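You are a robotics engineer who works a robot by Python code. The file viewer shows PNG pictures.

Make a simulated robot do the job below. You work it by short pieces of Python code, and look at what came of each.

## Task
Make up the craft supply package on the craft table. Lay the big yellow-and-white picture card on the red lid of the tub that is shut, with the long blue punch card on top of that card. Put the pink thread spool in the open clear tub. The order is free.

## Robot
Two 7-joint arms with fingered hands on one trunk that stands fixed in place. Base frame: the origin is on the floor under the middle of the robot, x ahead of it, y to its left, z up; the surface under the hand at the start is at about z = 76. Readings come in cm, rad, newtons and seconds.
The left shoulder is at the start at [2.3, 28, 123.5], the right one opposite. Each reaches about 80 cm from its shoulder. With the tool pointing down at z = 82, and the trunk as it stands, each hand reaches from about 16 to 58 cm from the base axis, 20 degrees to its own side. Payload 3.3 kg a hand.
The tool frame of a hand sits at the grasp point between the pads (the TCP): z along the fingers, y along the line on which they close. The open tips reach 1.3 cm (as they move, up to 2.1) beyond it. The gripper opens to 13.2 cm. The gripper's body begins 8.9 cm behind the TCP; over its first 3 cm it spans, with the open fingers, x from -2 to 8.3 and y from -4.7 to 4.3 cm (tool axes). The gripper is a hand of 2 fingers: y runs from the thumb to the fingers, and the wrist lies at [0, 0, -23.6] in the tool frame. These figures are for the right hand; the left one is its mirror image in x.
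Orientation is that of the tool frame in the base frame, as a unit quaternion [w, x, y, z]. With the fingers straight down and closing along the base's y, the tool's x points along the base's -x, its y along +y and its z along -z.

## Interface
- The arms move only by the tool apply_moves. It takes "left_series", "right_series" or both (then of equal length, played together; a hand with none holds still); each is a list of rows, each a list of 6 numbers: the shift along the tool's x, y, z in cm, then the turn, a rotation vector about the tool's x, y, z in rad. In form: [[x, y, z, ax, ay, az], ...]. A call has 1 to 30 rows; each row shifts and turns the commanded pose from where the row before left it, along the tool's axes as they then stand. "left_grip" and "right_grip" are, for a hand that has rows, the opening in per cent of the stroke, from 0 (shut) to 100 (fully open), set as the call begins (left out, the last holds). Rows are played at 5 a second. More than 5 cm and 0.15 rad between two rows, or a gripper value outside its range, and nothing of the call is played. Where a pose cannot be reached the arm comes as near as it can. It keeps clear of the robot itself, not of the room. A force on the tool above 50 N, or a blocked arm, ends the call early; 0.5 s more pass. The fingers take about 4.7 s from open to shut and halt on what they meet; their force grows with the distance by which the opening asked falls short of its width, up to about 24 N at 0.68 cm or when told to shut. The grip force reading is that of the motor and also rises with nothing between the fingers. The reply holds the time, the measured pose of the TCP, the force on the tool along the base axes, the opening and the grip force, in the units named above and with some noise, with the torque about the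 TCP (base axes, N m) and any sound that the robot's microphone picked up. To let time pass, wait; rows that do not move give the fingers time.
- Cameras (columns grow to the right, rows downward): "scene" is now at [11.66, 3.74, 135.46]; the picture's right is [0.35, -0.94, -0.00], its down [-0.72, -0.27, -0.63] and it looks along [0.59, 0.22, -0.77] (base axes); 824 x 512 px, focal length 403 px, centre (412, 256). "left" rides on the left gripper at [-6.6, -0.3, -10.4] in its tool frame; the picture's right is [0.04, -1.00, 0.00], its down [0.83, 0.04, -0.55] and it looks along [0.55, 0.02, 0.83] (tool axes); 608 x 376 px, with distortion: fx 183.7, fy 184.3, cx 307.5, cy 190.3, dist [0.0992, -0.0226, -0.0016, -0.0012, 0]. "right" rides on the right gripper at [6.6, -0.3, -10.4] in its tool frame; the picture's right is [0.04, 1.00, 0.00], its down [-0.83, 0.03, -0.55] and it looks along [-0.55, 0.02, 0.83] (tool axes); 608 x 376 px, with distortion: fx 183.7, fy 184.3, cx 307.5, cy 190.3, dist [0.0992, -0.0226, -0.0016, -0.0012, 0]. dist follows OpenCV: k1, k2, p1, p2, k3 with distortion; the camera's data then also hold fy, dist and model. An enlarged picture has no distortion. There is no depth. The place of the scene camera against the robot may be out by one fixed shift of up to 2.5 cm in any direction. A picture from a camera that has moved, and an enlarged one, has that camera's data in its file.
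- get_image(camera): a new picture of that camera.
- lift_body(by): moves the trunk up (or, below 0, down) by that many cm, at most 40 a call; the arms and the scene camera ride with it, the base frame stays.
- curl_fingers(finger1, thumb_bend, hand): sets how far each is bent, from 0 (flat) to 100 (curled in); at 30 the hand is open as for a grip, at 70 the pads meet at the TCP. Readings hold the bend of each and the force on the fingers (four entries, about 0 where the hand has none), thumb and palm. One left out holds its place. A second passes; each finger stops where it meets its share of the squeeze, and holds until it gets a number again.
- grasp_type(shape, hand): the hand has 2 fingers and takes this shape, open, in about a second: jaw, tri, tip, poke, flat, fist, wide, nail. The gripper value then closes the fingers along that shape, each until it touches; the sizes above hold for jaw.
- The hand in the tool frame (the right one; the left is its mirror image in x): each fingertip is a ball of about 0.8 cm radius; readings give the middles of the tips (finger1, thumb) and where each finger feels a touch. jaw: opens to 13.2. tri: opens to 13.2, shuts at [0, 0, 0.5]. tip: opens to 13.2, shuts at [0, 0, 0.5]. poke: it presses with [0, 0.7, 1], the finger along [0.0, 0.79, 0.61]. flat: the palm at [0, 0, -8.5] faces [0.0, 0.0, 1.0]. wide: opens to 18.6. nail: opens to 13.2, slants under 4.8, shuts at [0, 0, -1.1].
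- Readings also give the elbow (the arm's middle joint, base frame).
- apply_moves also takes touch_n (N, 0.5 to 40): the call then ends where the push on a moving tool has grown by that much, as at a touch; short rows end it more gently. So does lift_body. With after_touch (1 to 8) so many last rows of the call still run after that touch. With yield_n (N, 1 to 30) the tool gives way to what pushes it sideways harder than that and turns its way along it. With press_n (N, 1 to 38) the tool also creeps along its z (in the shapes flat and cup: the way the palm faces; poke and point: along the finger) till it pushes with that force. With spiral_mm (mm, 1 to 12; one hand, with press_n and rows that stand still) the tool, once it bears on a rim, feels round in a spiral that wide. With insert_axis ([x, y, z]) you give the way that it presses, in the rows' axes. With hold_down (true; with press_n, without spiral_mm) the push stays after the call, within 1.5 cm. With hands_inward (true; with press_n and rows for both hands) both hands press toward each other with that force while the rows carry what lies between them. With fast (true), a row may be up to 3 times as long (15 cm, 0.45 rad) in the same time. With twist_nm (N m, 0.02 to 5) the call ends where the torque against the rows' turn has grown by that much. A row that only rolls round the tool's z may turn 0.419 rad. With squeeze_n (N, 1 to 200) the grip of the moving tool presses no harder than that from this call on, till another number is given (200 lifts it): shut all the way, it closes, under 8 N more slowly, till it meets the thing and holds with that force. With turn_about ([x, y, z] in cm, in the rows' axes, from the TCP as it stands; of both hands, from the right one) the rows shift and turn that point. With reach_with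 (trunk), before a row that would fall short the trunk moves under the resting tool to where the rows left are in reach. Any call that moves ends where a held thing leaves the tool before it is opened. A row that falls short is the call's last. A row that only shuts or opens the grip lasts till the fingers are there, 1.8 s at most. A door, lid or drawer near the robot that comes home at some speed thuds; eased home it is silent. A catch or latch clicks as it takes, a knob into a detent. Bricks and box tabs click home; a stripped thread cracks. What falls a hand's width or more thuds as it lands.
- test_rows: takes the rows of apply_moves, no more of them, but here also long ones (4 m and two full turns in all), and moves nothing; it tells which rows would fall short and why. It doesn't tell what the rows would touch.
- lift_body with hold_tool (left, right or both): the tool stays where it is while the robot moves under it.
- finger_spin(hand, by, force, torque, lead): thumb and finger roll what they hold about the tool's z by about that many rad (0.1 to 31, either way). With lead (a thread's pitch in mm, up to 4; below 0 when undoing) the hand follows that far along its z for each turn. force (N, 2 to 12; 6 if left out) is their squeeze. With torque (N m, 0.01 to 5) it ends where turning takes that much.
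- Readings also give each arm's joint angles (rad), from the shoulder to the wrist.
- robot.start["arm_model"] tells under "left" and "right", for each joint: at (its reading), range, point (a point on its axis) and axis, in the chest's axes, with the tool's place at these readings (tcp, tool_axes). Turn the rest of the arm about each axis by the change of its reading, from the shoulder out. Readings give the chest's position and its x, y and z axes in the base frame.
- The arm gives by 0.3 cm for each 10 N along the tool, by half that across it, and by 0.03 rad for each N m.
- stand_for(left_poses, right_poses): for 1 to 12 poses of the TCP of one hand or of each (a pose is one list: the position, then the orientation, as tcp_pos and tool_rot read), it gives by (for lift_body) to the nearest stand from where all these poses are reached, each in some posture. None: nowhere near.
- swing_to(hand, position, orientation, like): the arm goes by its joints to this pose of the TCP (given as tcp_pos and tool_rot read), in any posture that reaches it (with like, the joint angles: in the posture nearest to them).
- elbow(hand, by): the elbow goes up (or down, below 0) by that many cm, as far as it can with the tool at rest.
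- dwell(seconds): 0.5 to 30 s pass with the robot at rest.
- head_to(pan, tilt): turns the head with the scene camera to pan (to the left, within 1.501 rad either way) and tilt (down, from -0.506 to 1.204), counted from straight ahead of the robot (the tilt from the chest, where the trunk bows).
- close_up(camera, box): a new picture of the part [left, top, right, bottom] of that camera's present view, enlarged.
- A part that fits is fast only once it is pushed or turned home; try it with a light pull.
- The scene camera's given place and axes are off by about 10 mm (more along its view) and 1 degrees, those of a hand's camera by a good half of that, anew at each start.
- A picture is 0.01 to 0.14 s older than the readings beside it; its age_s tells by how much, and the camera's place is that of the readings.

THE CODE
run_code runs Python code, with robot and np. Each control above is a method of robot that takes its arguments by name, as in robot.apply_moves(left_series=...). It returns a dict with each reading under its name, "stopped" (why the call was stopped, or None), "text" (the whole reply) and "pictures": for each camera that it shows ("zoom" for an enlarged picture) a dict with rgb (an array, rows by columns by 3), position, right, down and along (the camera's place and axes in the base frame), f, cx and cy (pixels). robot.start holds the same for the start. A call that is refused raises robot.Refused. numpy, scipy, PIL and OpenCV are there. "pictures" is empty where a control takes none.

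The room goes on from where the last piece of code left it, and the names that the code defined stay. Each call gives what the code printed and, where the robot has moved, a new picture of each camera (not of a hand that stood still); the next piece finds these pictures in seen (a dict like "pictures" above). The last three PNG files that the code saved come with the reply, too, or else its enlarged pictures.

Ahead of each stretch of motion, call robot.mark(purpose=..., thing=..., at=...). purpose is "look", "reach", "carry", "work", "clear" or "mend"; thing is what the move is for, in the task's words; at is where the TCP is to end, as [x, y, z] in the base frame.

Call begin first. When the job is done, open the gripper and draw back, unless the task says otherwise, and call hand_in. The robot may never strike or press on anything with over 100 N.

Request:
begin()

```text
The code runs in /workdir/runs/start0.
clock: 0.0
left_tcp_pos: [45.65, 33.65, 110.18]
left_tool_rot: [-0.001, -0.001, 1.0, 0.0]
left_force: [-0.3, 0.3, -0.6]
left_wrist_torque: [-0.02, 0.0, 0.03]
left_opening: 13.19
left_finger_force: 0.1
left_shape: jaw
left_bend: [30.0, 30.0]
left_finger forces: [0.0, 0.0, 0.1, 0.0, 0.0, 0.0]
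left_fingertips: [[0.0, 7.41, 0.51], [-0.02, -7.48, 0.53]]
left_joint angles: [2.276, 0.443, -2.255, 1.248, -1.463, 0.682, -2.515]
left_elbow: [24.39, 38.66, 139.33]
right_tcp_pos: [40.76, -4.74, 106.58]
right_tool_rot: [0.0, 0.0, 1.0, -0.001]
right_force: [-0.3, 0.7, 0.4]
right_wrist_torque: [-0.02, 0.0, 0.02]
right_opening: 13.21
right_finger_force: 0.1
right_shape: jaw
right_bend: [30.0, 30.0]
right_finger forces: [0.1, 0.0, 0.1, 0.0, 0.1, 0.0]
right_fingertips: [[-0.06, 7.33, 0.47], [-0.02, -7.47, 0.48]]
right_joint angles: [2.155, -0.122, -1.93, 1.267, -1.335, 0.661, 1.365]
right_elbow: [26.68, -21.8, 138.18]
trunk travel left (down, up): [-51.6, 24.5]
chest position: [0.83, 0.15, 123.34]
chest axes: [[0.9998, -0.0002, -0.0205], [0.0002, 1.0, -0.0013], [0.0205, 0.0013, 0.9998]]
head pan, tilt: [0.356, 0.88]
at 0 s; pictures: scene, right, left
```

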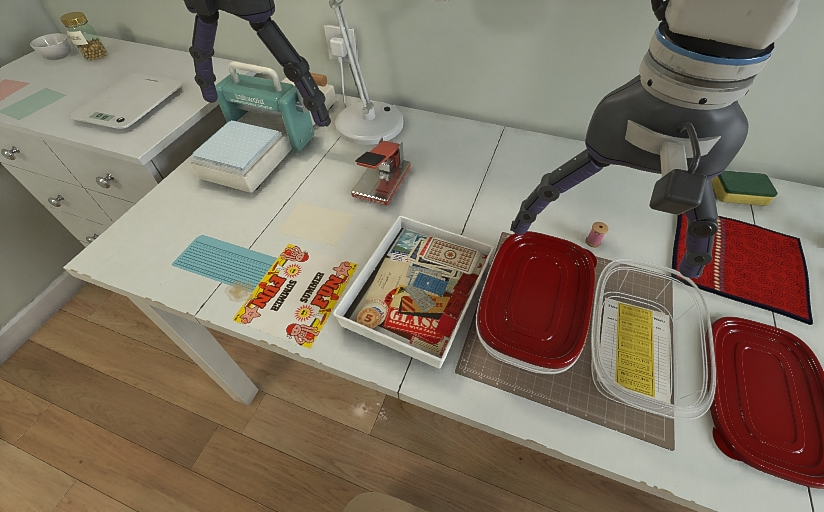

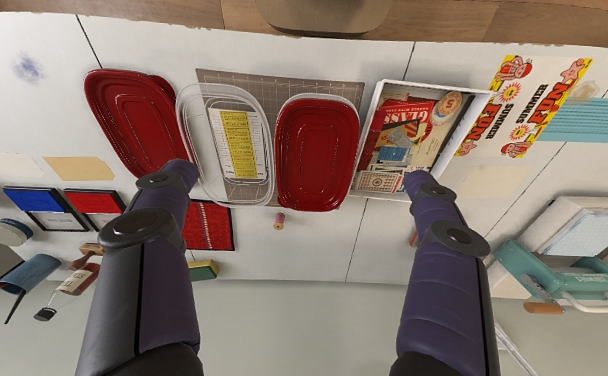

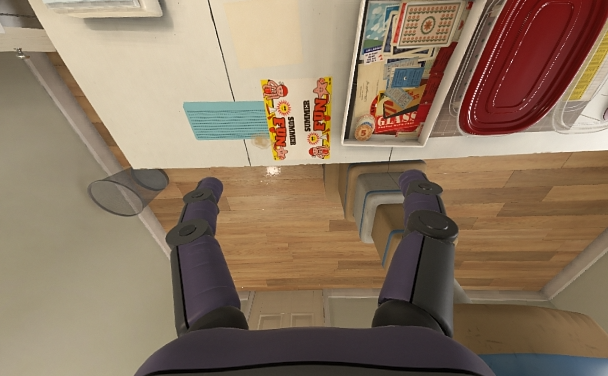

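```python
import numpy as np, cv2
from PIL import Image
S=robot.start
print({k:v for k,v in S.items() if k not in('pictures','text')})
for k,p in S['pictures'].items():
    print(k,{a:b for a,b in p.items() if a!='rgb'})
z1=robot.close_up(camera='scene',box=[150,190,390,370])
z2=robot.close_up(camera='left',box=[160,50,370,190])
z3=robot.close_up(camera='scene',box=[450,200,750,450])
print(z1['text'])
```

```text
{'stopped': None, 'clock': 0.0, 'left_tcp_pos': [45.65, 33.65, 110.18], 'left_tool_rot': [-0.001, -0.001, 1.0, 0.0], 'left_force': [-0.3, 0.3, -0.6], 'left_wrist_torque': [-0.02, 0.0, 0.03], 'left_opening': 13.19, 'left_finger_force': 0.1, 'left_shape': 'jaw', 'left_bend': [30.0, 30.0], 'left_finger forces': [0.0, 0.0, 0.1, 0.0, 0.0, 0.0], 'left_fingertips': [[0.0, 7.41, 0.51], [-0.02, -7.48, 0.53]], 'left_joint angles': [2.276, 0.443, -2.255, 1.248, -1.463, 0.682, -2.515], 'left_elbow': [24.39, 38.66, 139.33], 'right_tcp_pos': [40.76, -4.74, 106.58], 'right_tool_rot': [0.0, 0.0, 1.0, -0.001], 'right_force': [-0.3, 0.7, 0.4], 'right_wrist_torque': [-0.02, 0.0, 0.02], 'right_opening': 13.21, 'right_finger_force': 0.1, 'right_shape': 'jaw', 'right_bend': [30.0, 30.0], 'right_finger forces': [0.1, 0.0, 0.1, 0.0, 0.1, 0.0], 'right_fingertips': [[-0.06, 7.33, 0.47], [-0.02, -7.47, 0.48]], 'right_joint angles': [2.155, -0.122, -1.93, 1.267, -1.335, 0.661, 1.365], 'right_elbow': [26.68, -21.8, 138.18], 'trunk travel left (down, up)': [-51.6, 24.5], 'chest position': [0.83, 0.15, 123.34], 'chest axes': [[0.9998, -0.0002, -0.0205], [0.0002, 1.0, -0.0013], [0.0205, 0.0013, 0.9998]], 'head pan, tilt': [0.356, 0.88], 'arm_model': {'left': {'at': [2.27556, 0.44262, -2.25549, 1.24826, -1.46276, 0.68242, -2.51519], 'range': [[-1.15192, 2.96706], [-0.40143, 2.56563], [-2.56563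, 2.56563], [0.03491, 2.51327], [-1.46608, 1.46608], [-2.00713, 2.00713], [-3.00197, 3.00197]], 'point': [[1.48, 21.25, 0.12], [1.48, 27.86, 0.13], [7.47, 31.59, 5.27], [23.33, 38.33, 16.53], [41.35, 29.65, 17.07], [44.09, 33.28, 11.64], [44.22, 33.29, 6.14]], 'axis': [[0.0, -1.0, -0.0013], [-0.651, -0.001, 0.759], [-0.6859, -0.4276, -0.5889], [0.2987, 0.5725, -0.7636], [-0.4401, -0.6273, -0.6425], [-0.8097, 0.5866, -0.0182], [-0.0238, -0.0018, 0.9997]], 'slides': [False, False, False, False, False, False, False], 'tcp': [44.65, 33.32, -11.98], 'tool_axes': [[-0.9997, 0.0004, -0.0237], [0.0004, 1.0, 0.0018], [0.0238, 0.0018, -0.9997]]}, 'right': {'at': [2.15461, -0.1227, -1.93103, 1.26693, -1.33535, 0.66096, 1.36555], 'range': [[-1.15192, 2.96706], [-0.40143, 2.56563], [-2.56563, 2.56563], [0.03491, 2.51327], [-1.46608, 1.46608], [-2.00713, 2.00713], [-3.00197, 3.00197]], 'point': [[1.48, -21.58, 0.06], [1.48, -28.18, 0.05], [8.69, -27.12, 4.86], [25.81, -22.01, 15.08], [34.74, -4.19, 13.42], [39.13, -5.07, 7.93], [39.26, -5.06, 2.43]], 'axis': [[0.0, -1.0, -0.0013], [0.5548, 0.0011, -0.832], [0.8257, 0.1217, 0.5508], [-0.5551, 0.3488, 0.7552], [0.758, -0.1619, 0.6319], [0.2037, 0.979, 0.0065], [0.0239, 0.0017, -0.9997]], 'slides': [False, False, False, False, False, False, False], 'tcp': [39.69, -5.03, -15.69], 'tool_axes': [[-0.9997, 0.0, -0.0239], [0.0, 1.0, 0.0017], [0.0239, 0.0017, -0.9997]]}}}
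scene {'position': array([ 11.66,   3.74, 135.46]), 'right': array([ 3.484e-01, -9.373e-01, -2.000e-04]), 'down': array([-0.7247, -0.2693, -0.6343]), 'along': array([ 0.5944,  0.2212, -0.7731]), 'f': 403.4, 'cx': 412.0, 'cy': 256.0, 'age_s': 0.033}
right {'position': array([ 34.06,  -4.93, 117.15]), 'right': array([-4.110e-02,  9.992e-01,  1.000e-04]), 'down': array([0.8326, 0.0342, 0.5528]), 'along': array([ 0.5523,  0.0228, -0.8333]), 'f': 183.7, 'cx': 307.5, 'cy': 190.3, 'fy': 184.3, 'dist': array([ 0.0992, -0.0226, -0.0016, -0.0012,  0.    ]), 'model': 'radial', 'age_s': 0.048}
left {'position': array([ 52.35,  33.22, 120.57]), 'right': array([-4.230e-02, -9.991e-01, -2.000e-04]), 'down': array([-0.8325,  0.0352,  0.5529]), 'along': array([-0.5524,  0.0235, -0.8333]), 'f': 183.7, 'cx': 307.5, 'cy': 190.3, 'fy': 184.3, 'dist': array([ 0.0992, -0.0226, -0.0016, -0.0012,  0.    ]), 'model': 'radial', 'age_s': 0.028}
2.84 times; it has an f, cx and cy of its own
at 0 s; pictures: 002_zoom.png, 003_zoom.png, 004_zoom.png
```

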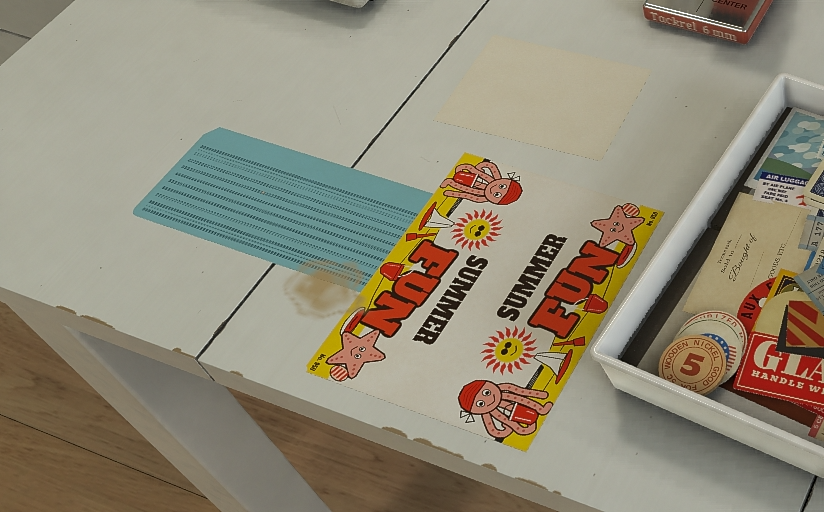

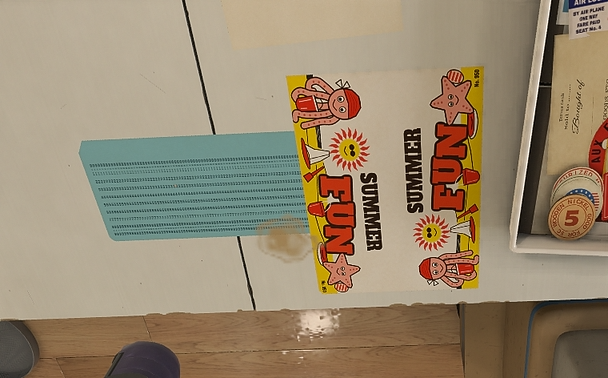

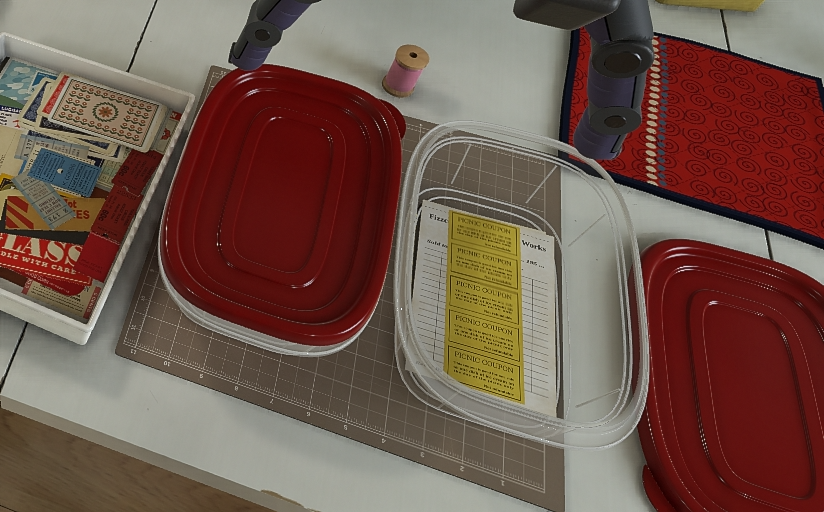

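```python
from scipy.spatial.transform import Rotation as Rot
np.set_printoptions(precision=2,suppress=True)
def ray(p,u,v):
    if 'dist' in p and p['dist'] is not None and np.any(p['dist']):
        K=np.array([[p['f'],0,p['cx']],[0,p.get('fy',p['f']),p['cy']],[0,0,1]])
        x,y=cv2.undistortPoints(np.array([[[u,v]]],float),K,np.array(p['dist']))[0,0]
    else:
        x=(u-p['cx'])/p['f'];y=(v-p['cy'])/p.get('fy',p['f'])
    d=x*np.array(p['right'])+y*np.array(p['down'])+np.array(p['along'])
    return np.array(p['position']),d/np.linalg.norm(d)
def onz(p,u,v,z=76):
    o,d=ray(p,u,v);return o+d*(z-o[2])/d[2]
def tri(*obs):
    A=np.zeros((3,3));b=np.zeros(3);R=[]
    for p,u,v in obs:
        o,d=ray(p,u,v);M=np.eye(3)-np.outer(d,d);A+=M;b+=M@o;R.append((o,M))
    x=np.linalg.solve(A,b);return x,[round(float(np.linalg.norm(M@(x-o))),2) for o,M in R]
def proj(p,X):
    d=np.array(X,float)-p['position'];c=np.array([d@p['right'],d@p['down'],d@p['along']])
    K=np.array([[p['f'],0,p['cx']],[0,p.get('fy',p['f']),p['cy']],[0,0,1]])
    dist=np.array(p['dist']) if p.get('dist') is not None else np.zeros(5)
    return cv2.projectPoints(c.reshape(1,1,3),np.zeros(3),np.zeros(3),K,dist)[0].ravel()
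Z1=z1['pictures']['zoom'];Z2=z2['pictures']['zoom'];Z3=z3['pictures']['zoom']
P0=S['pictures']
pts={'pic far-left':((464,153),(286,76)),'pic far-right':((664,212),(481,66)),'pic near-right':((526,452),(479,289)),'pic near-left':((306,371),(320,293)),
'blue far-left':((221,127),(81,141)),'blue near-left':((133,212),(109,240)),'blue far ovl':((434,194),(294,131)),'blue near ovl':((360,294),(311,233)),'seam edge':((197,358),(252,297)),'tray near left':((592,350),(511,250))}
for k,(a,b) in pts.items():
    print(k,onz(Z1,*a),onz(Z2,*b),tri((Z1,*a),(Z2,*b)))
z4=robot.close_up(camera='right',box=[160,70,380,250]);Z4=z4['pictures']['zoom']
z5=robot.close_up(camera='right',box=[400,25,608,175]);Z5=z5['pictures']['zoom']
z6=robot.close_up(camera='scene',box=[180,270,340,370]);Z6=z6['pictures']['zoom']
```

```text
pic far-left [51.84 44.5  76.  ] [49.96 42.89 76.  ] (array([50.03, 42.43, 78.79]), [0.16, 0.16])
pic far-right [51.95 29.41 76.  ] [49.99 28.51 76.  ] (array([50.24, 28.58, 78.32]), [0.22, 0.22])
pic near-right [33.62 29.35 76.  ] [32.35 28.22 76.  ] (array([33.05, 28.51, 77.72]), [0.12, 0.12])
pic near-left [33.68 44.18 76.  ] [32.57 42.87 76.  ] (array([33.15, 42.74, 77.69]), [0.27, 0.27])
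blue far-left [48.02 61.74 76.  ] [46.24 59.79 76.  ] (array([46.42, 58.63, 78.66]), [0.41, 0.41])
blue near-left [39.77 62.21 76.  ] [38.31 60.49 76.  ] (array([38.79, 59.6 , 78.14]), [0.38, 0.38])
blue far ovl [47.99 44.45 76.  ] [46.25 42.93 76.  ] (array([46.5 , 42.53, 78.54]), [0.17, 0.17])
blue near ovl [39.46 44.39 76.  ] [38.19 42.84 76.  ] (array([38.63, 42.69, 77.99]), [0.32, 0.32])
seam edge [32.16 50.83 76.  ] [32.44 49.22 76.  ] (array([32.19, 49.71, 76.42]), [0.68, 0.68])
tray near left [40.88 28.96 76.  ] [35.94 25.5  76.  ] (array([38.05, 26.51, 81.76]), [0.01, 0.01])
at 0 s; pictures: 005_zoom.png, 006_zoom.png, 007_zoom.png
```

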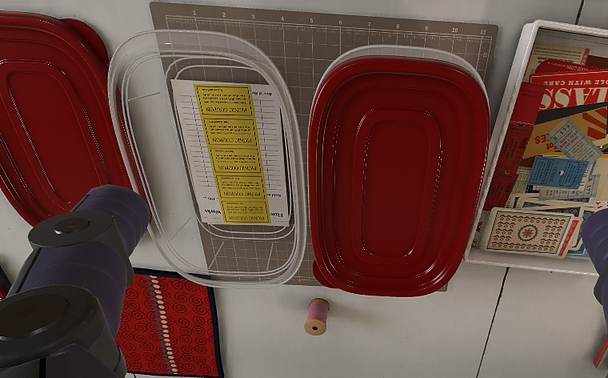

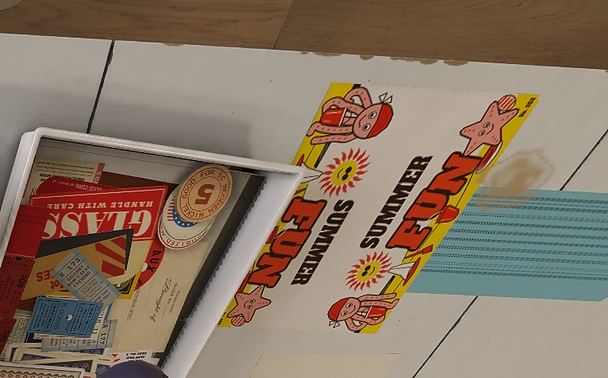

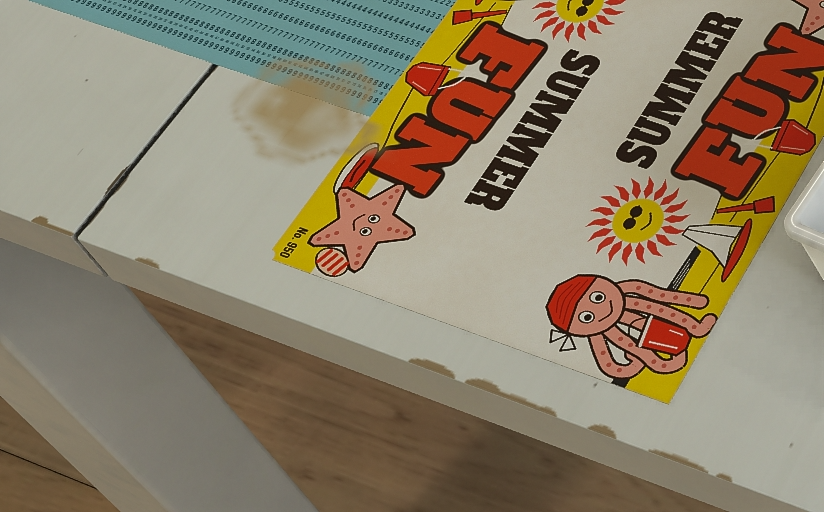

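```python
for k,a,b,c in [('nr',(526,452),(479,289),(331,83)),('nl',(306,371),(320,293),(540,94)),('fl',(464,153),(286,76),(377,334)),('bn',(360,294),(311,233),(477,187)),('bf',(434,194),(294,131),(404,291))]:
    print(k,onz(Z5,*c),tri((Z2,*b),(Z5,*c)),tri((Z1,*a),(Z2,*b),(Z5,*c)))
Z7=robot.close_up(camera='scene',box=[160,0,360,140])['pictures']['zoom']
Z8=robot.close_up(camera='left',box=[400,0,608,170])['pictures']['zoom']
Z9=robot.close_up(camera='scene',box=[490,60,790,290])['pictures']['zoom']
```

```text
nr [32.59 28.85 76.  ] (array([32.63, 28.3 , 76.66]), [0.02, 0.02]) (array([32.87, 28.4 , 77.17]), [0.49, 0.05, 0.46])
nl [32.61 43.81 76.  ] (array([32.76, 42.76, 76.77]), [0.15, 0.15]) (array([32.95, 42.79, 77.23]), [0.49, 0.23, 0.41])
fl [50.8  44.03 76.  ] (array([50.15, 42.55, 77.31]), [0.13, 0.13]) (array([50.21, 42.59, 77.82]), [0.57, 0.18, 0.47])
bn [38.59 43.89 76.  ] (array([38.5 , 42.62, 77.05]), [0.02, 0.02]) (array([38.58, 42.77, 77.41]), [0.55, 0.23, 0.37])
bf [46.81 43.79 76.  ] (array([46.45, 42.69, 76.97]), [0.07, 0.07]) (array([46.56, 42.69, 77.59]), [0.61, 0.14, 0.51])
at 0 s; pictures: 008_zoom.png, 009_zoom.png, 010_zoom.png
```

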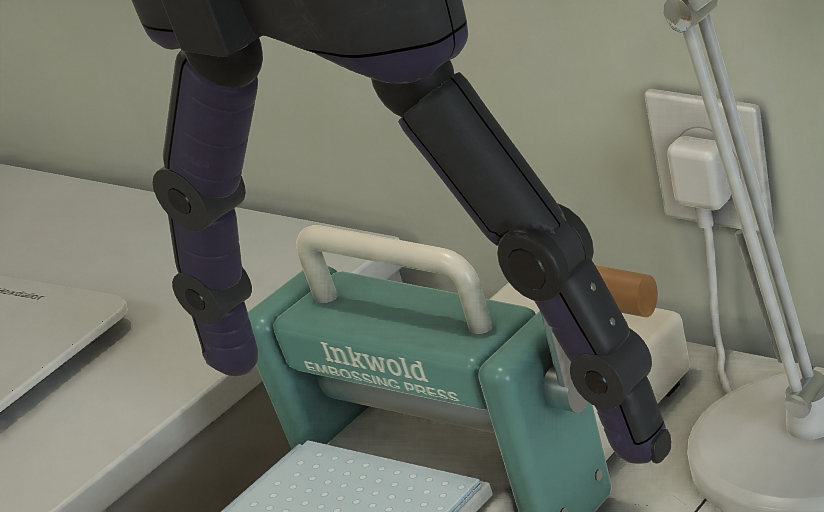

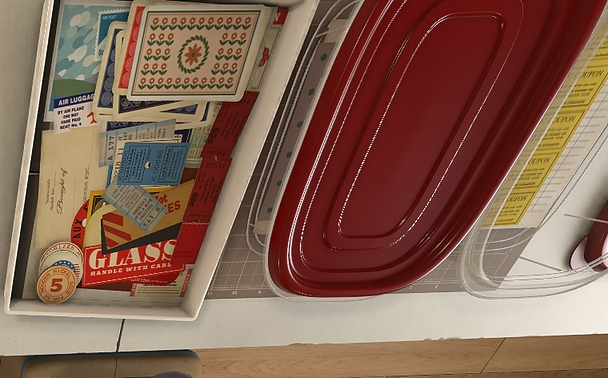

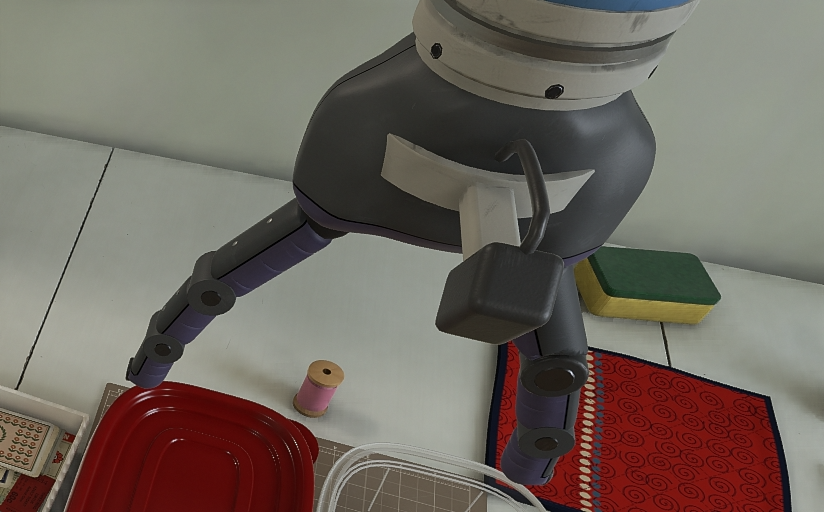

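```python
def projN(p,X):
    d=X-p['position'];c=np.stack([d@p['right'],d@p['down'],d@p['along']],-1)
    x=c[...,0]/c[...,2];y=c[...,1]/c[...,2]
    if p.get('dist') is not None and np.any(p['dist']):
        k1,k2,p1,p2,k3=p['dist'];r2=x*x+y*y;g=1+k1*r2+k2*r2*r2
        x,y=x*g+2*p1*x*y+p2*(r2+2*x*x),y*g+p1*(r2+2*y*y)+2*p2*x*y
        x=np.where(r2>4,1e3,x)
    x=np.where(c[...,2]<=0,1e3,x)
    return np.stack([p['f']*x+p['cx'],p.get('fy',p['f'])*y+p['cy']],-1)
def ortho(p,z,x0,x1,y0,y1,s=15):
    xs=x1-np.arange(int((x1-x0)*s))/s; ys=y1-np.arange(int((y1-y0)*s))/s
    X=np.stack(np.broadcast_arrays(xs[:,None],ys[None,:],z),-1).astype(float)
    uv=projN(p,X).astype(np.float32)
    return cv2.remap(np.ascontiguousarray(p['rgb']),uv[...,0],uv[...,1],cv2.INTER_CUBIC)
def grid(im,x0,x1,y0,y1,s=15,st=5):
    im=im.copy()
    for x in range(int(np.ceil(x0/st))*st,int(x1)+1,st):
        r=int(round((x1-x)*s));cv2.line(im,(0,r),(im.shape[1],r),(0,255,0),1);cv2.putText(im,str(x),(2,r-2),0,0.45,(0,0,255),1)
    for y in range(int(np.ceil(y0/st))*st,int(y1)+1,st):
        c=int(round((y1-y)*s));cv2.line(im,(c,0),(c,im.shape[0]),(0,255,0),1);cv2.putText(im,str(y),(c+2,12),0,0.45,(0,0,255),1)
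    return im
print({a:b for a,b in Z2.items() if a!='rgb'})
ZL=robot.close_up(camera='left',box=[160,130,470,290])['pictures']['zoom']
ZR=robot.close_up(camera='right',box=[130,120,470,290])['pictures']['zoom']
for nm,p,pos,q,tips in [('l',ZL,S['left_tcp_pos'],S['left_tool_rot'],S['left_fingertips']),('r',ZR,S['right_tcp_pos'],S['right_tool_rot'],S['right_fingertips'])]:
    R=Rot.from_quat(np.roll(q,-1)).as_matrix();im=p['rgb'].copy()
    for t in tips:
        X=np.array(pos)+R@t;uv=proj(p,X);print(nm,uv)
        d=X-p['position'];d/=np.linalg.norm(d);a=np.cross(d,[0,0,1]);a/=np.linalg.norm(a);b=np.cross(d,a)
        for th in np.linspace(0,6.28,40):
            u=proj(p,X+0.8*(a*np.cos(th)+b*np.sin(th)));cv2.circle(im,(int(round(u[0])),int(round(u[1]))),0,(0,255,0),-1)
    Image.fromarray(cv2.resize(im,None,fx=2,fy=2)).save(f'tips_{nm}.png')
ims=[grid(ortho(P0[k],76.5,25,75,-25,65,12),25,75,-25,65,12) for k in('scene','right','left')]
Image.fromarray(np.vstack(ims)).save('o.png')
```

```text
{'position': array([ 52.35,  33.22, 120.57]), 'right': array([-0.04, -1.  , -0.  ]), 'down': array([-0.83,  0.04,  0.55]), 'along': array([-0.55,  0.02, -0.83]), 'f': 523.3, 'cx': 415.3, 'cy': 377.9, 'age_s': 0.028}
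l [ 68.61 145.02]
l [510.31 127.52]
r [507.83 156.  ]
r [108.37 141.34]
at 0 s; pictures: tips_l.png, tips_r.png, o.png
```

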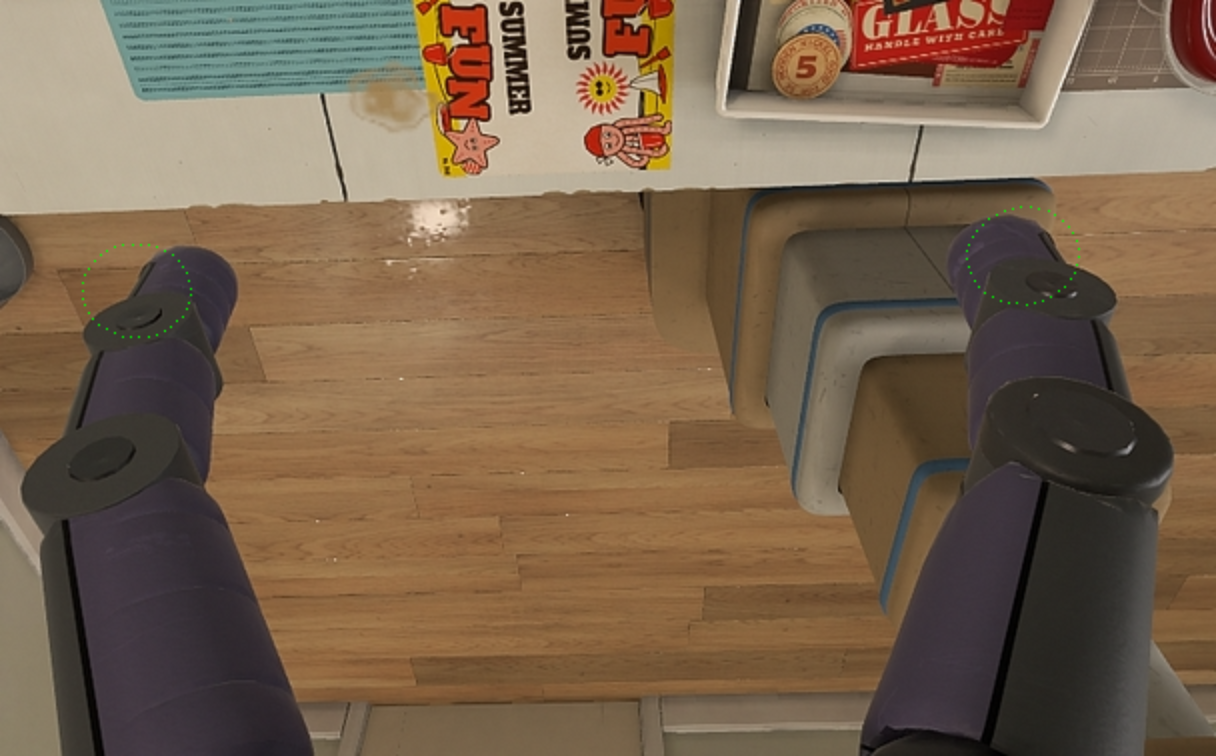

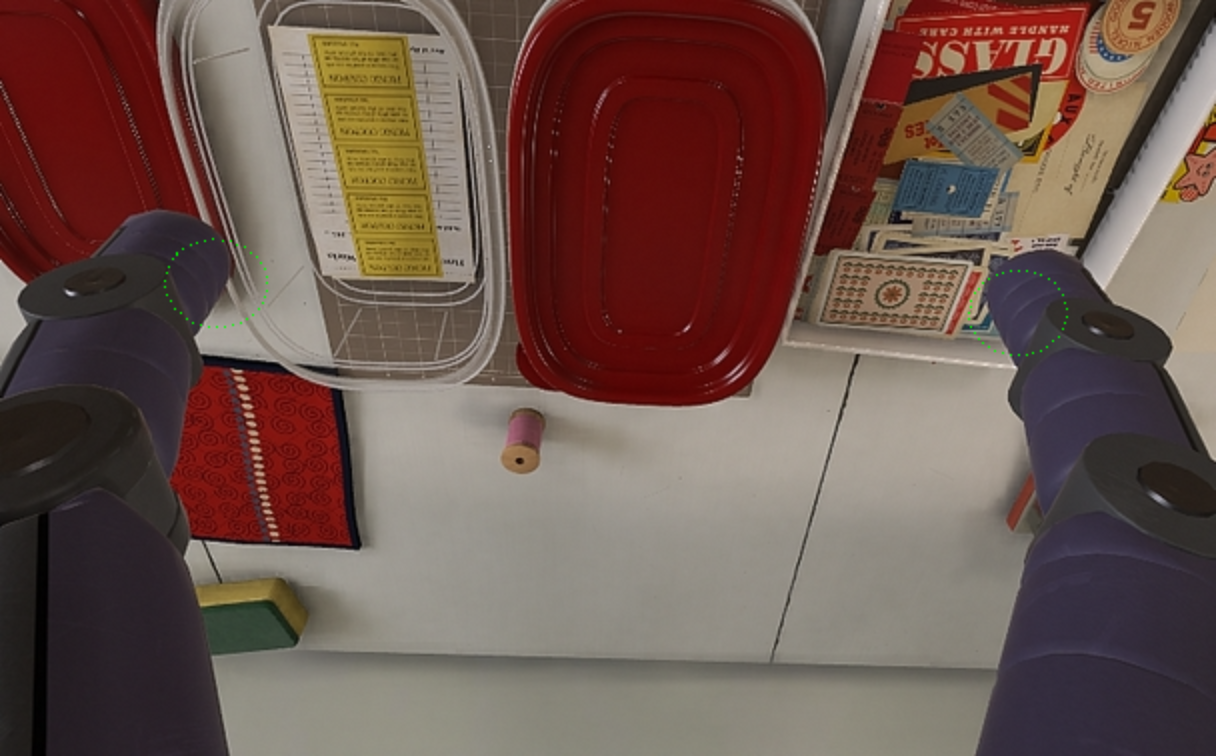

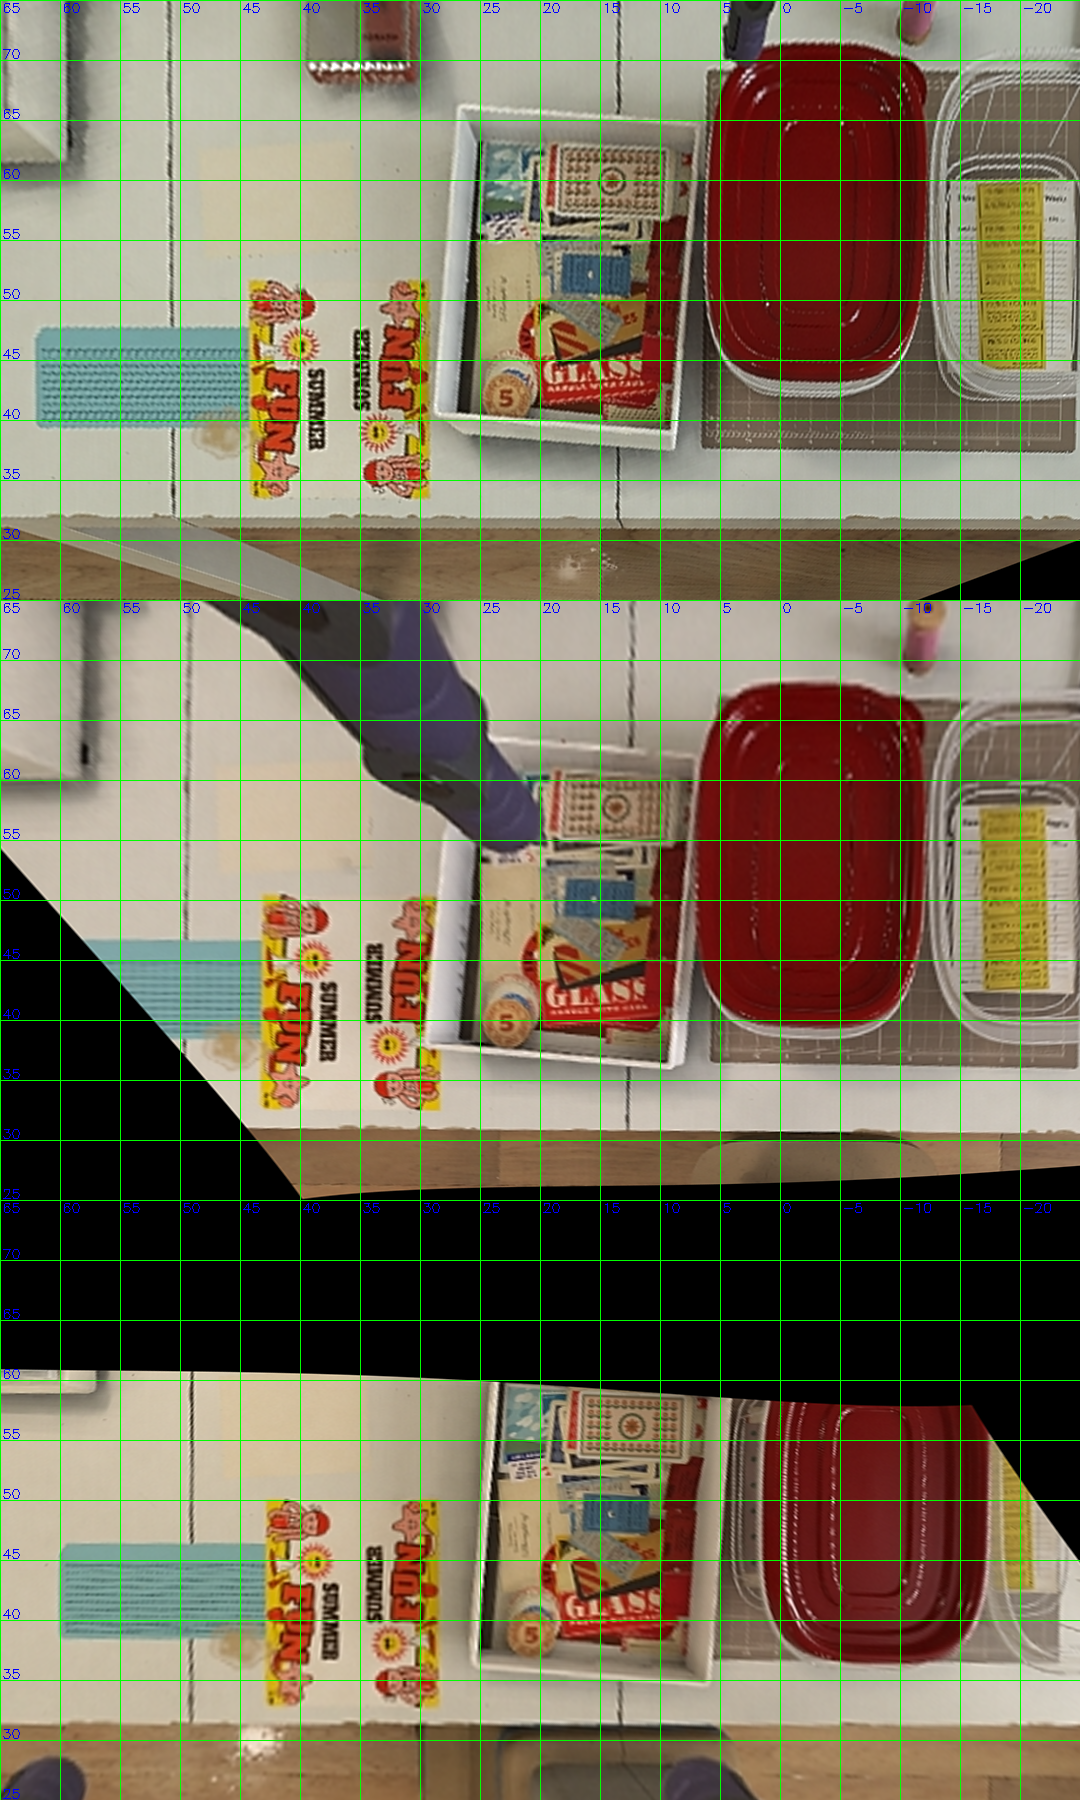

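```python
from scipy.optimize import least_squares
def Rq(q): return Rot.from_quat(np.roll(q,-1)).as_matrix()
def qR(R): return np.roll(Rot.from_matrix(R).as_quat(),1)
def corr(p,c):
    A=np.stack([p['right'],p['down'],p['along']],1)
    A2=A@Rot.from_rotvec(c[3:]).as_matrix();o=dict(p)
    o['position']=p['position']+A@c[:3];o['right'],o['down'],o['along']=A2.T;return o
def o2px(cam,u,v):
    k={'scene':0,'right':600,'left':1200}[cam]
    return (cam,P0[cam],*proj(P0[cam],[75-(v-k)/12,65-u/12,76.5]))
feat=[ # (on table?, obs)
(1,[('scene',Z1,526,452),('left',Z2,479,289),('right',Z5,331,83)]),
(1,[('scene',Z1,306,371),('left',Z2,320,293),('right',Z5,540,94)]),
(1,[('scene',Z1,464,153),('left',Z2,286,76),('right',Z5,377,334)]),
(1,[('scene',Z1,360,294),('left',Z2,311,233),('right',Z5,477,187)]),
(1,[('scene',Z1,434,194),('left',Z2,294,131),('right',Z5,404,291)]),
(1,[('scene',Z1,664,212),('left',Z2,481,66)]),
(1,[('scene',Z1,221,127),('left',Z2,82,140)]),
(1,[('scene',Z1,132,213),('left',Z2,108,240)]),
(0,[('scene',Z3,115,353),('right',Z4,498,25)]), # mat near-left
(0,[('scene',Z3,565,514),('right',Z4,149,2)]),
(0,[('scene',Z3,211,66),('right',Z4,447,291)]),
(0,[('scene',Z3,104,110),('right',Z4,528,233),('left',Z8,192,56)]), # playing card centre
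(0,[('scene',Z3,63,171),('right',Z4,558,172),('left',Z8,152,163)]),
(0,[('scene',Z1,691,366),('right',Z5,206,194),('left',Z2,573,218)]),
(0,[('scene',Z3,412,55),('right',Z4,315,327)]), # spool top hole
]
known=[]
for h,cam_obs in [('left',[('scene',Z7,(231,351),(636,438)),('left',ZL,(95,146),(501.5,132.5))]),('right',[('scene',Z9,(149,370),(526,463)),('right',ZR,(517.5,146.5),(86,129))])]:
    R=Rq(S[h+'_tool_rot'])
    for cam,p,a,b in cam_obs:
        for t,uv in zip([[0,7.39,.5],[0,-7.47,.5]],(a,b)): known.append((cam,p,np.array(S[h+'_tcp_pos'])+R@t,uv))
cams=['scene','left','right']
def BA(zt_prior=(76,0.6)):
    X0=[tri(*[(p,u,v) for c,p,u,v in ob])[0] for t,ob in feat]
    def res(x):
        C={c:x[6*i:6*i+6] for i,c in enumerate(cams)};zt=x[18];r=[(zt-zt_prior[0])/zt_prior[1]]
        for c in cams:
            r+=list(C[c][:3]/(1.3 if c=='scene' else .5))+list(C[c][3:]/(.017 if c=='scene' else .01))
        for i,(t,ob) in enumerate(feat):
            X=x[19+3*i:22+3*i]
            if t: r.append((X[2]-zt)/.03)
            for c,p,u,v in ob: r+=list((projN(corr(p,C[c]),X)-[u,v])/1.2)
        for c,p,X,uv in known: r+=list((projN(corr(p,C[c]),X)-uv)/3.5)
        return np.array(r)
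    s=least_squares(res,np.r_[np.zeros(18),76,np.ravel(X0)])
    return s
s=BA();C={c:s.x[6*i:6*i+6] for i,c in enumerate(cams)}
print(s.cost,len(s.fun),s.x[18]);
for c in cams: print(c,C[c][:3],np.degrees(C[c][3:]))
print(s.x[19:].reshape(-1,3))
ims=[grid(ortho(corr(P0[k],C[k]),83,30,72,-32,30,14),30,72,-32,30,14) for k in('scene','right','left')]
Image.fromarray(np.vstack(ims)).save('o.png')
```

```text
17.137875917410707 119 75.9561446707827
scene [1.3  0.13 0.82] [-0.76 -0.85  0.43]
left [-0.29  0.09 -1.06] [ 0.51 -0.14 -0.04]
right [0.21 0.3  0.83] [ 0.07  0.15 -0.33]
[[ 33.02  28.6   75.96]
 [ 33.05  43.39  75.96]
 [ 50.86  43.53  75.96]
 [ 38.83  43.48  75.95]
 [ 47.06  43.49  75.95]
 [ 50.89  28.69  75.95]
 [ 47.14  60.67  75.96]
 [ 39.03  61.4   75.95]
 [ 37.15   6.02  76.14]
 [ 36.87 -24.54  75.95]
 [ 67.17   5.69  76.47]
 [ 56.88  13.17  78.48]
 [ 49.85  14.45  78.18]
 [ 39.93  21.37  78.61]
 [ 70.63 -10.89  80.43]]
at 0 s; pictures: o.png
```

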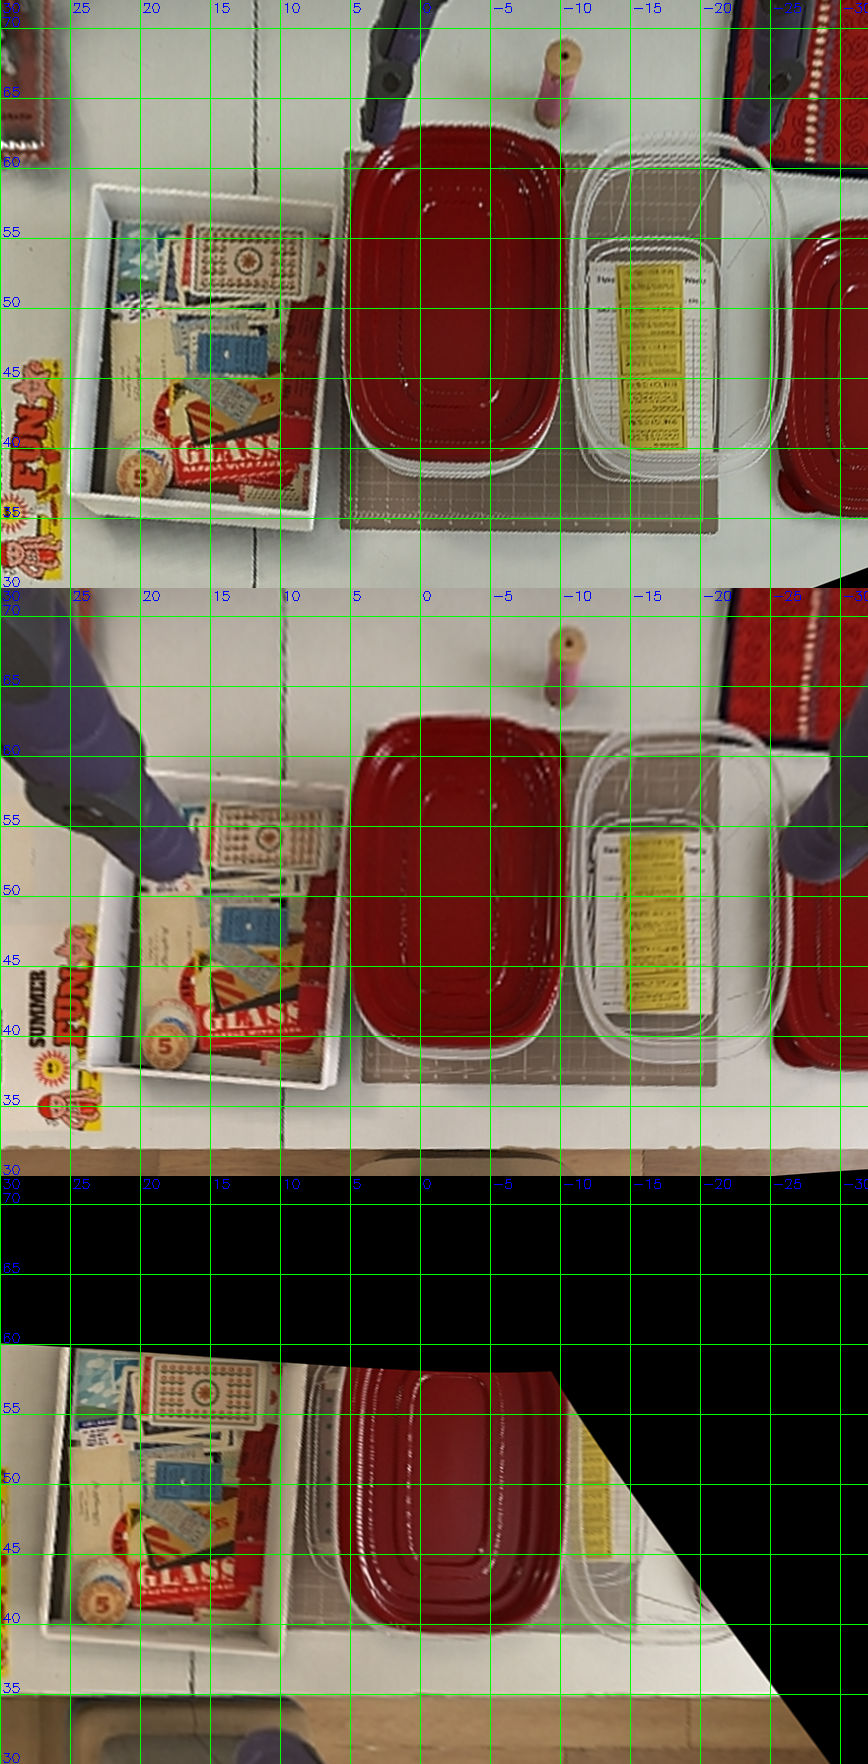

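```python
cS=lambda p:corr(p,C['scene']);cL=lambda p:corr(p,C['left']);cR=lambda p:corr(p,C['right'])
print('edge',[onz(cS(Z6),*a) for a in[(0,212),(78,238),(440,374),(740,486)]],[onz(cL(Z2),*a) for a in[(20,319),(254,310),(560,300)]],[onz(cR(Z5),*a) for a in[(112,40),(300,50),(590,68)]])
o,d=ray(cS(Z6),107,276);print('under edge',o+d*(31.3-o[0])/d[0])
print('leg foot',onz(cS(P0['scene']),248,405,0),onz(cS(P0['scene']),258,388,0),'corner',onz(cS(P0['scene']),65,266))
print('tray',tri((cS(Z1),592,350),(cL(Z2),510,251),(cR(Z5),305,170)),tri((cS(Z3),88,333),(cL(Z8),196,320),(cR(Z5),38,128)))
AM=S['arm_model']
def FK(h,q,st=S,full=False):
    m=AM[h];R=np.eye(3);t=np.zeros(3);P=[]
    for i in range(7):
        a=np.array(m['axis'][i]);a=a/np.linalg.norm(a);p=np.array(m['point'][i])
        P.append(R@p+t)
        Ri=Rot.from_rotvec(a*(q[i]-m['at'][i])).as_matrix()
        t=t+R@(p-Ri@p);R=R@Ri
    Cx=np.array(st['chest axes']).T;c=np.array(st['chest position'])
    pos=c+Cx@(R@np.array(m['tcp'])+t);Rt=Cx@R@np.array(m['tool_axes']).T
    if full: return pos,Rt,[c+Cx@p for p in P]
    return pos,Rt
print(FK('left',S['left_joint angles']),FK('right',S['right_joint angles'])[0])
def IK(h,pos,R,q0,st=S,w=0.05):
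    rg=np.array(AM[h]['range']);q0=np.clip(q0,rg[:,0]+1e-3,rg[:,1]-1e-3)
    def f(q):
        p,Rt=FK(h,q,st);return np.r_[p-pos,30*Rot.from_matrix(Rt@R.T).as_rotvec(),w*(q-q0)]
    s=least_squares(f,q0,bounds=(rg[:,0],rg[:,1]),max_nfev=60);return s.x,np.linalg.norm(s.fun[:6])
def ori(yaw,pitch,roll=0):
    # z points along yaw, pitched down; roll 0: tool y to the left; roll 90: tool y up
    y,p=np.radians([yaw,pitch]);z=np.array([np.cos(y)*np.cos(p),np.sin(y)*np.cos(p),-np.sin(p)]);Y=np.array([-np.sin(y),np.cos(y),0])
    return np.stack([np.cross(Y,z),Y,z],1)@Rot.from_rotvec([0,0,np.radians(roll)]).as_matrix()
print(ori(0,0,90))
for yaw in(0,-20,-35,-50):
  for roll in(90,-90):
    R=ori(yaw,0,roll)
    r=robot.stand_for(left_poses=[[29,36,76,*qR(R)],[29,50,76,*qR(R)],[38,-2.3,83.5,*qR(R)]])
    print(yaw,roll,r['text'])
for p in(90,60,45,30):
    print(p,robot.stand_for(right_poses=[[70.6,-10.9,78.8,*qR(ori(10,p))],[50,-18.3,79.5,*qR(ori(0,p))]])['text'])
```

```text
edge [array([31.41, 52.97, 76.  ]), array([31.5 , 49.86, 76.  ]), array([31.43, 35.86, 76.  ]), array([31.4 , 25.26, 76.  ])] [array([31.69, 72.84, 76.  ]), array([31.69, 49.98, 76.  ]), array([31.51, 20.84, 76.  ])] [array([31.45, 12.85, 76.  ]), array([31.38, 25.45, 76.  ]), array([31.41, 45.45, 76.  ])]
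under edge [31.3  49.59 73.97]
leg foot [34.64 71.58  0.  ] [40.68 71.75  0.  ] corner [31.94 79.98 76.  ]
tray (array([38.05, 26.43, 80.1 ]), [0.12, 0.11, 0.08]) (array([36.39,  7.93, 80.01]), [0.14, 0.11, 0.06])
(array([ 45.25,  33.45, 110.43]), array([[-1.,  0.,  0.],
       [ 0.,  1.,  0.],
       [-0.,  0., -1.]])) [ 40.19  -4.88 106.88]
[[ 0.  0.  1.]
 [ 1.  0.  0.]
 [-0.  1.  0.]]
0 90 by: None
0 -90 by: None
-20 90 by: -10.0
-20 -90 by: -10.0
-35 90 by: -10.0
-35 -90 by: -20.0
-50 90 by: -30.0
-50 -90 by: -30.0
90 by: None
60 by: None
45 by: -30.0
30 by: -40.0
at 0 s; pictures: scene
```

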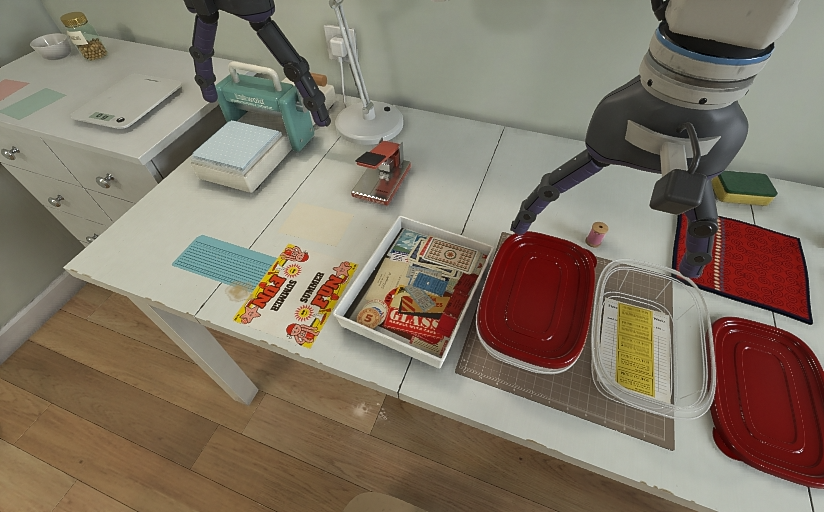

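```python
def sf(**k): 
    r=robot.stand_for(**k);return r['by']
for p in(40,45,50,55,60,65):
    print(p,[sf(right_poses=[[70.4,-10.9,79.3,*qR(ori(y,p))]]) for y in(0,14,25)],[sf(right_poses=[[x,-18.3,80,*qR(ori(0,p))]]) for x in(50,54)])
def stH(dz):
    return {'chest axes':S['chest axes'],'chest position':np.array(S['chest position'])+[0.5,0.15,dz-0.3]}
rng=np.random.default_rng(0)
def path_ik(h,q0,poses,st,n=8,verbose=True):
    from scipy.spatial.transform import Slerp
    q=np.array(q0);p0,R0=FK(h,q,st)
    for nm,p,R in poses:
        sl=Slerp([0,1],Rot.from_matrix([R0,R]));em=0
        for t in np.linspace(0,1,n+1)[1:]:
            q,e=IK(h,p0+(np.array(p)-p0)*t,sl(t).as_matrix(),q,st,w=0.3);em=max(em,e)
        P=FK(h,q,st,True)[2]
        if verbose: print(f'{nm:8s}',q,'err',round(em,2),round(e,2),'elb',P[3],'wr',P[5])
        p0,R0=np.array(p),R
    return q
for dz in(-15,-20,-25,-30):
    print(dz)
    path_ik('right',S['right_joint angles'],[('sp45',[70.4,-10.9,79.3],ori(14,45)),('sp50',[70.4,-10.9,79.3],ori(14,50)),('sp55',[70.4,-10.9,79.3],ori(14,55)),('tub',[53,-18.3,80],ori(5,50))],stH(dz),n=4)
```

```text
40 [-40.0, -40.0, -40.0] [0.0, 0.0]
45 [-30.0, -30.0, -30.0] [0.0, 0.0]
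50 [-30.0, -30.0, -30.0] [0.0, -10.0]
55 [None, None, None] [0.0, -10.0]
60 [None, None, None] [0.0, -10.0]
65 [None, None, None] [0.0, -10.0]
-15
sp45     [ 1.62 -0.07 -2.36  0.65 -0.44  0.08  0.85] err 0.01 0.01 elb [ 31.77 -23.89 107.03] wr [ 54.18 -14.94  96.01]
sp50     [ 1.55 -0.2  -2.52  0.33 -0.46  0.38  0.91] err 0.01 0.01 elb [ 30.91 -20.45 104.77] wr [ 55.65 -14.58  97.4 ]
sp55     [ 1.55 -0.23 -2.57  0.25 -0.5   0.5   0.91] err 1.26 1.26 elb [ 30.69 -19.76 104.55] wr [ 55.86 -14.67  98.5 ]
tub      [ 2.03  0.26 -2.43  1.87 -0.65 -0.47  1.41] err 0.01 0.0 elb [ 29.6  -33.49 118.42] wr [ 37.88 -19.62  98.1 ]
-20
sp45     [ 1.74 -0.03 -2.31  0.75 -0.52  0.09  0.86] err 0.0 0.0 elb [ 31.78 -24.8  105.74] wr [ 54.19 -14.94  96.01]
sp50     [ 1.7  -0.15 -2.4   0.48 -0.57  0.34  0.85] err 0.0 0.0 elb [ 31.37 -21.67 104.22] wr [ 55.66 -14.58  97.4 ]
sp55     [ 1.65 -0.23 -2.57  0.27 -0.56  0.58  0.91] err 0.86 0.86 elb [ 30.87 -19.63 102.45] wr [ 56.29 -14.52  98.46]
tub      [ 2.17  0.28 -2.4   1.91 -0.71 -0.36  1.44] err 0.01 0.0 elb [ 27.83 -33.99 116.97] wr [ 37.88 -19.62  98.1 ]
-25
sp45     [ 1.85 -0.02 -2.28  0.78 -0.59  0.15  0.86] err 0.0 0.0 elb [ 31.36 -25.02 103.81] wr [ 54.19 -14.94  96.01]
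sp50     [ 1.8  -0.15 -2.39  0.5  -0.63  0.41  0.85] err 0.0 0.0 elb [ 31.1  -21.71 102.23] wr [ 55.66 -14.58  97.4 ]
sp55     [ 1.75 -0.23 -2.57  0.29 -0.6   0.65  0.91] err 0.86 0.86 elb [ 30.78 -19.62 100.34] wr [ 56.3  -14.52  98.39]
tub      [ 2.29  0.3  -2.36  1.93 -0.76 -0.24  1.45] err 0.01 0.0 elb [ 25.76 -34.54 114.96] wr [ 37.88 -19.62  98.1 ]
-30
sp45     [ 1.94 -0.04 -2.27  0.75 -0.65  0.24  0.85] err 0.0 0.0 elb [ 30.68 -24.58 101.33] wr [ 54.19 -14.94  96.01]
sp50     [ 1.88 -0.18 -2.45  0.44 -0.65  0.55  0.88] err 0.01 0.01 elb [ 30.53 -20.84  99.22] wr [ 55.66 -14.58  97.4 ]
sp55     [ 1.85 -0.23 -2.57  0.31 -0.64  0.72  0.9 ] err 1.21 1.21 elb [ 30.44 -19.7   98.15] wr [ 55.92 -14.66  98.18]
tub      [ 2.4   0.32 -2.31  1.9  -0.81 -0.1   1.43] err 0.01 0.0 elb [ 23.65 -35.05 112.33] wr [ 37.88 -19.62  98.1 ]
at 0 s; pictures: scene
```

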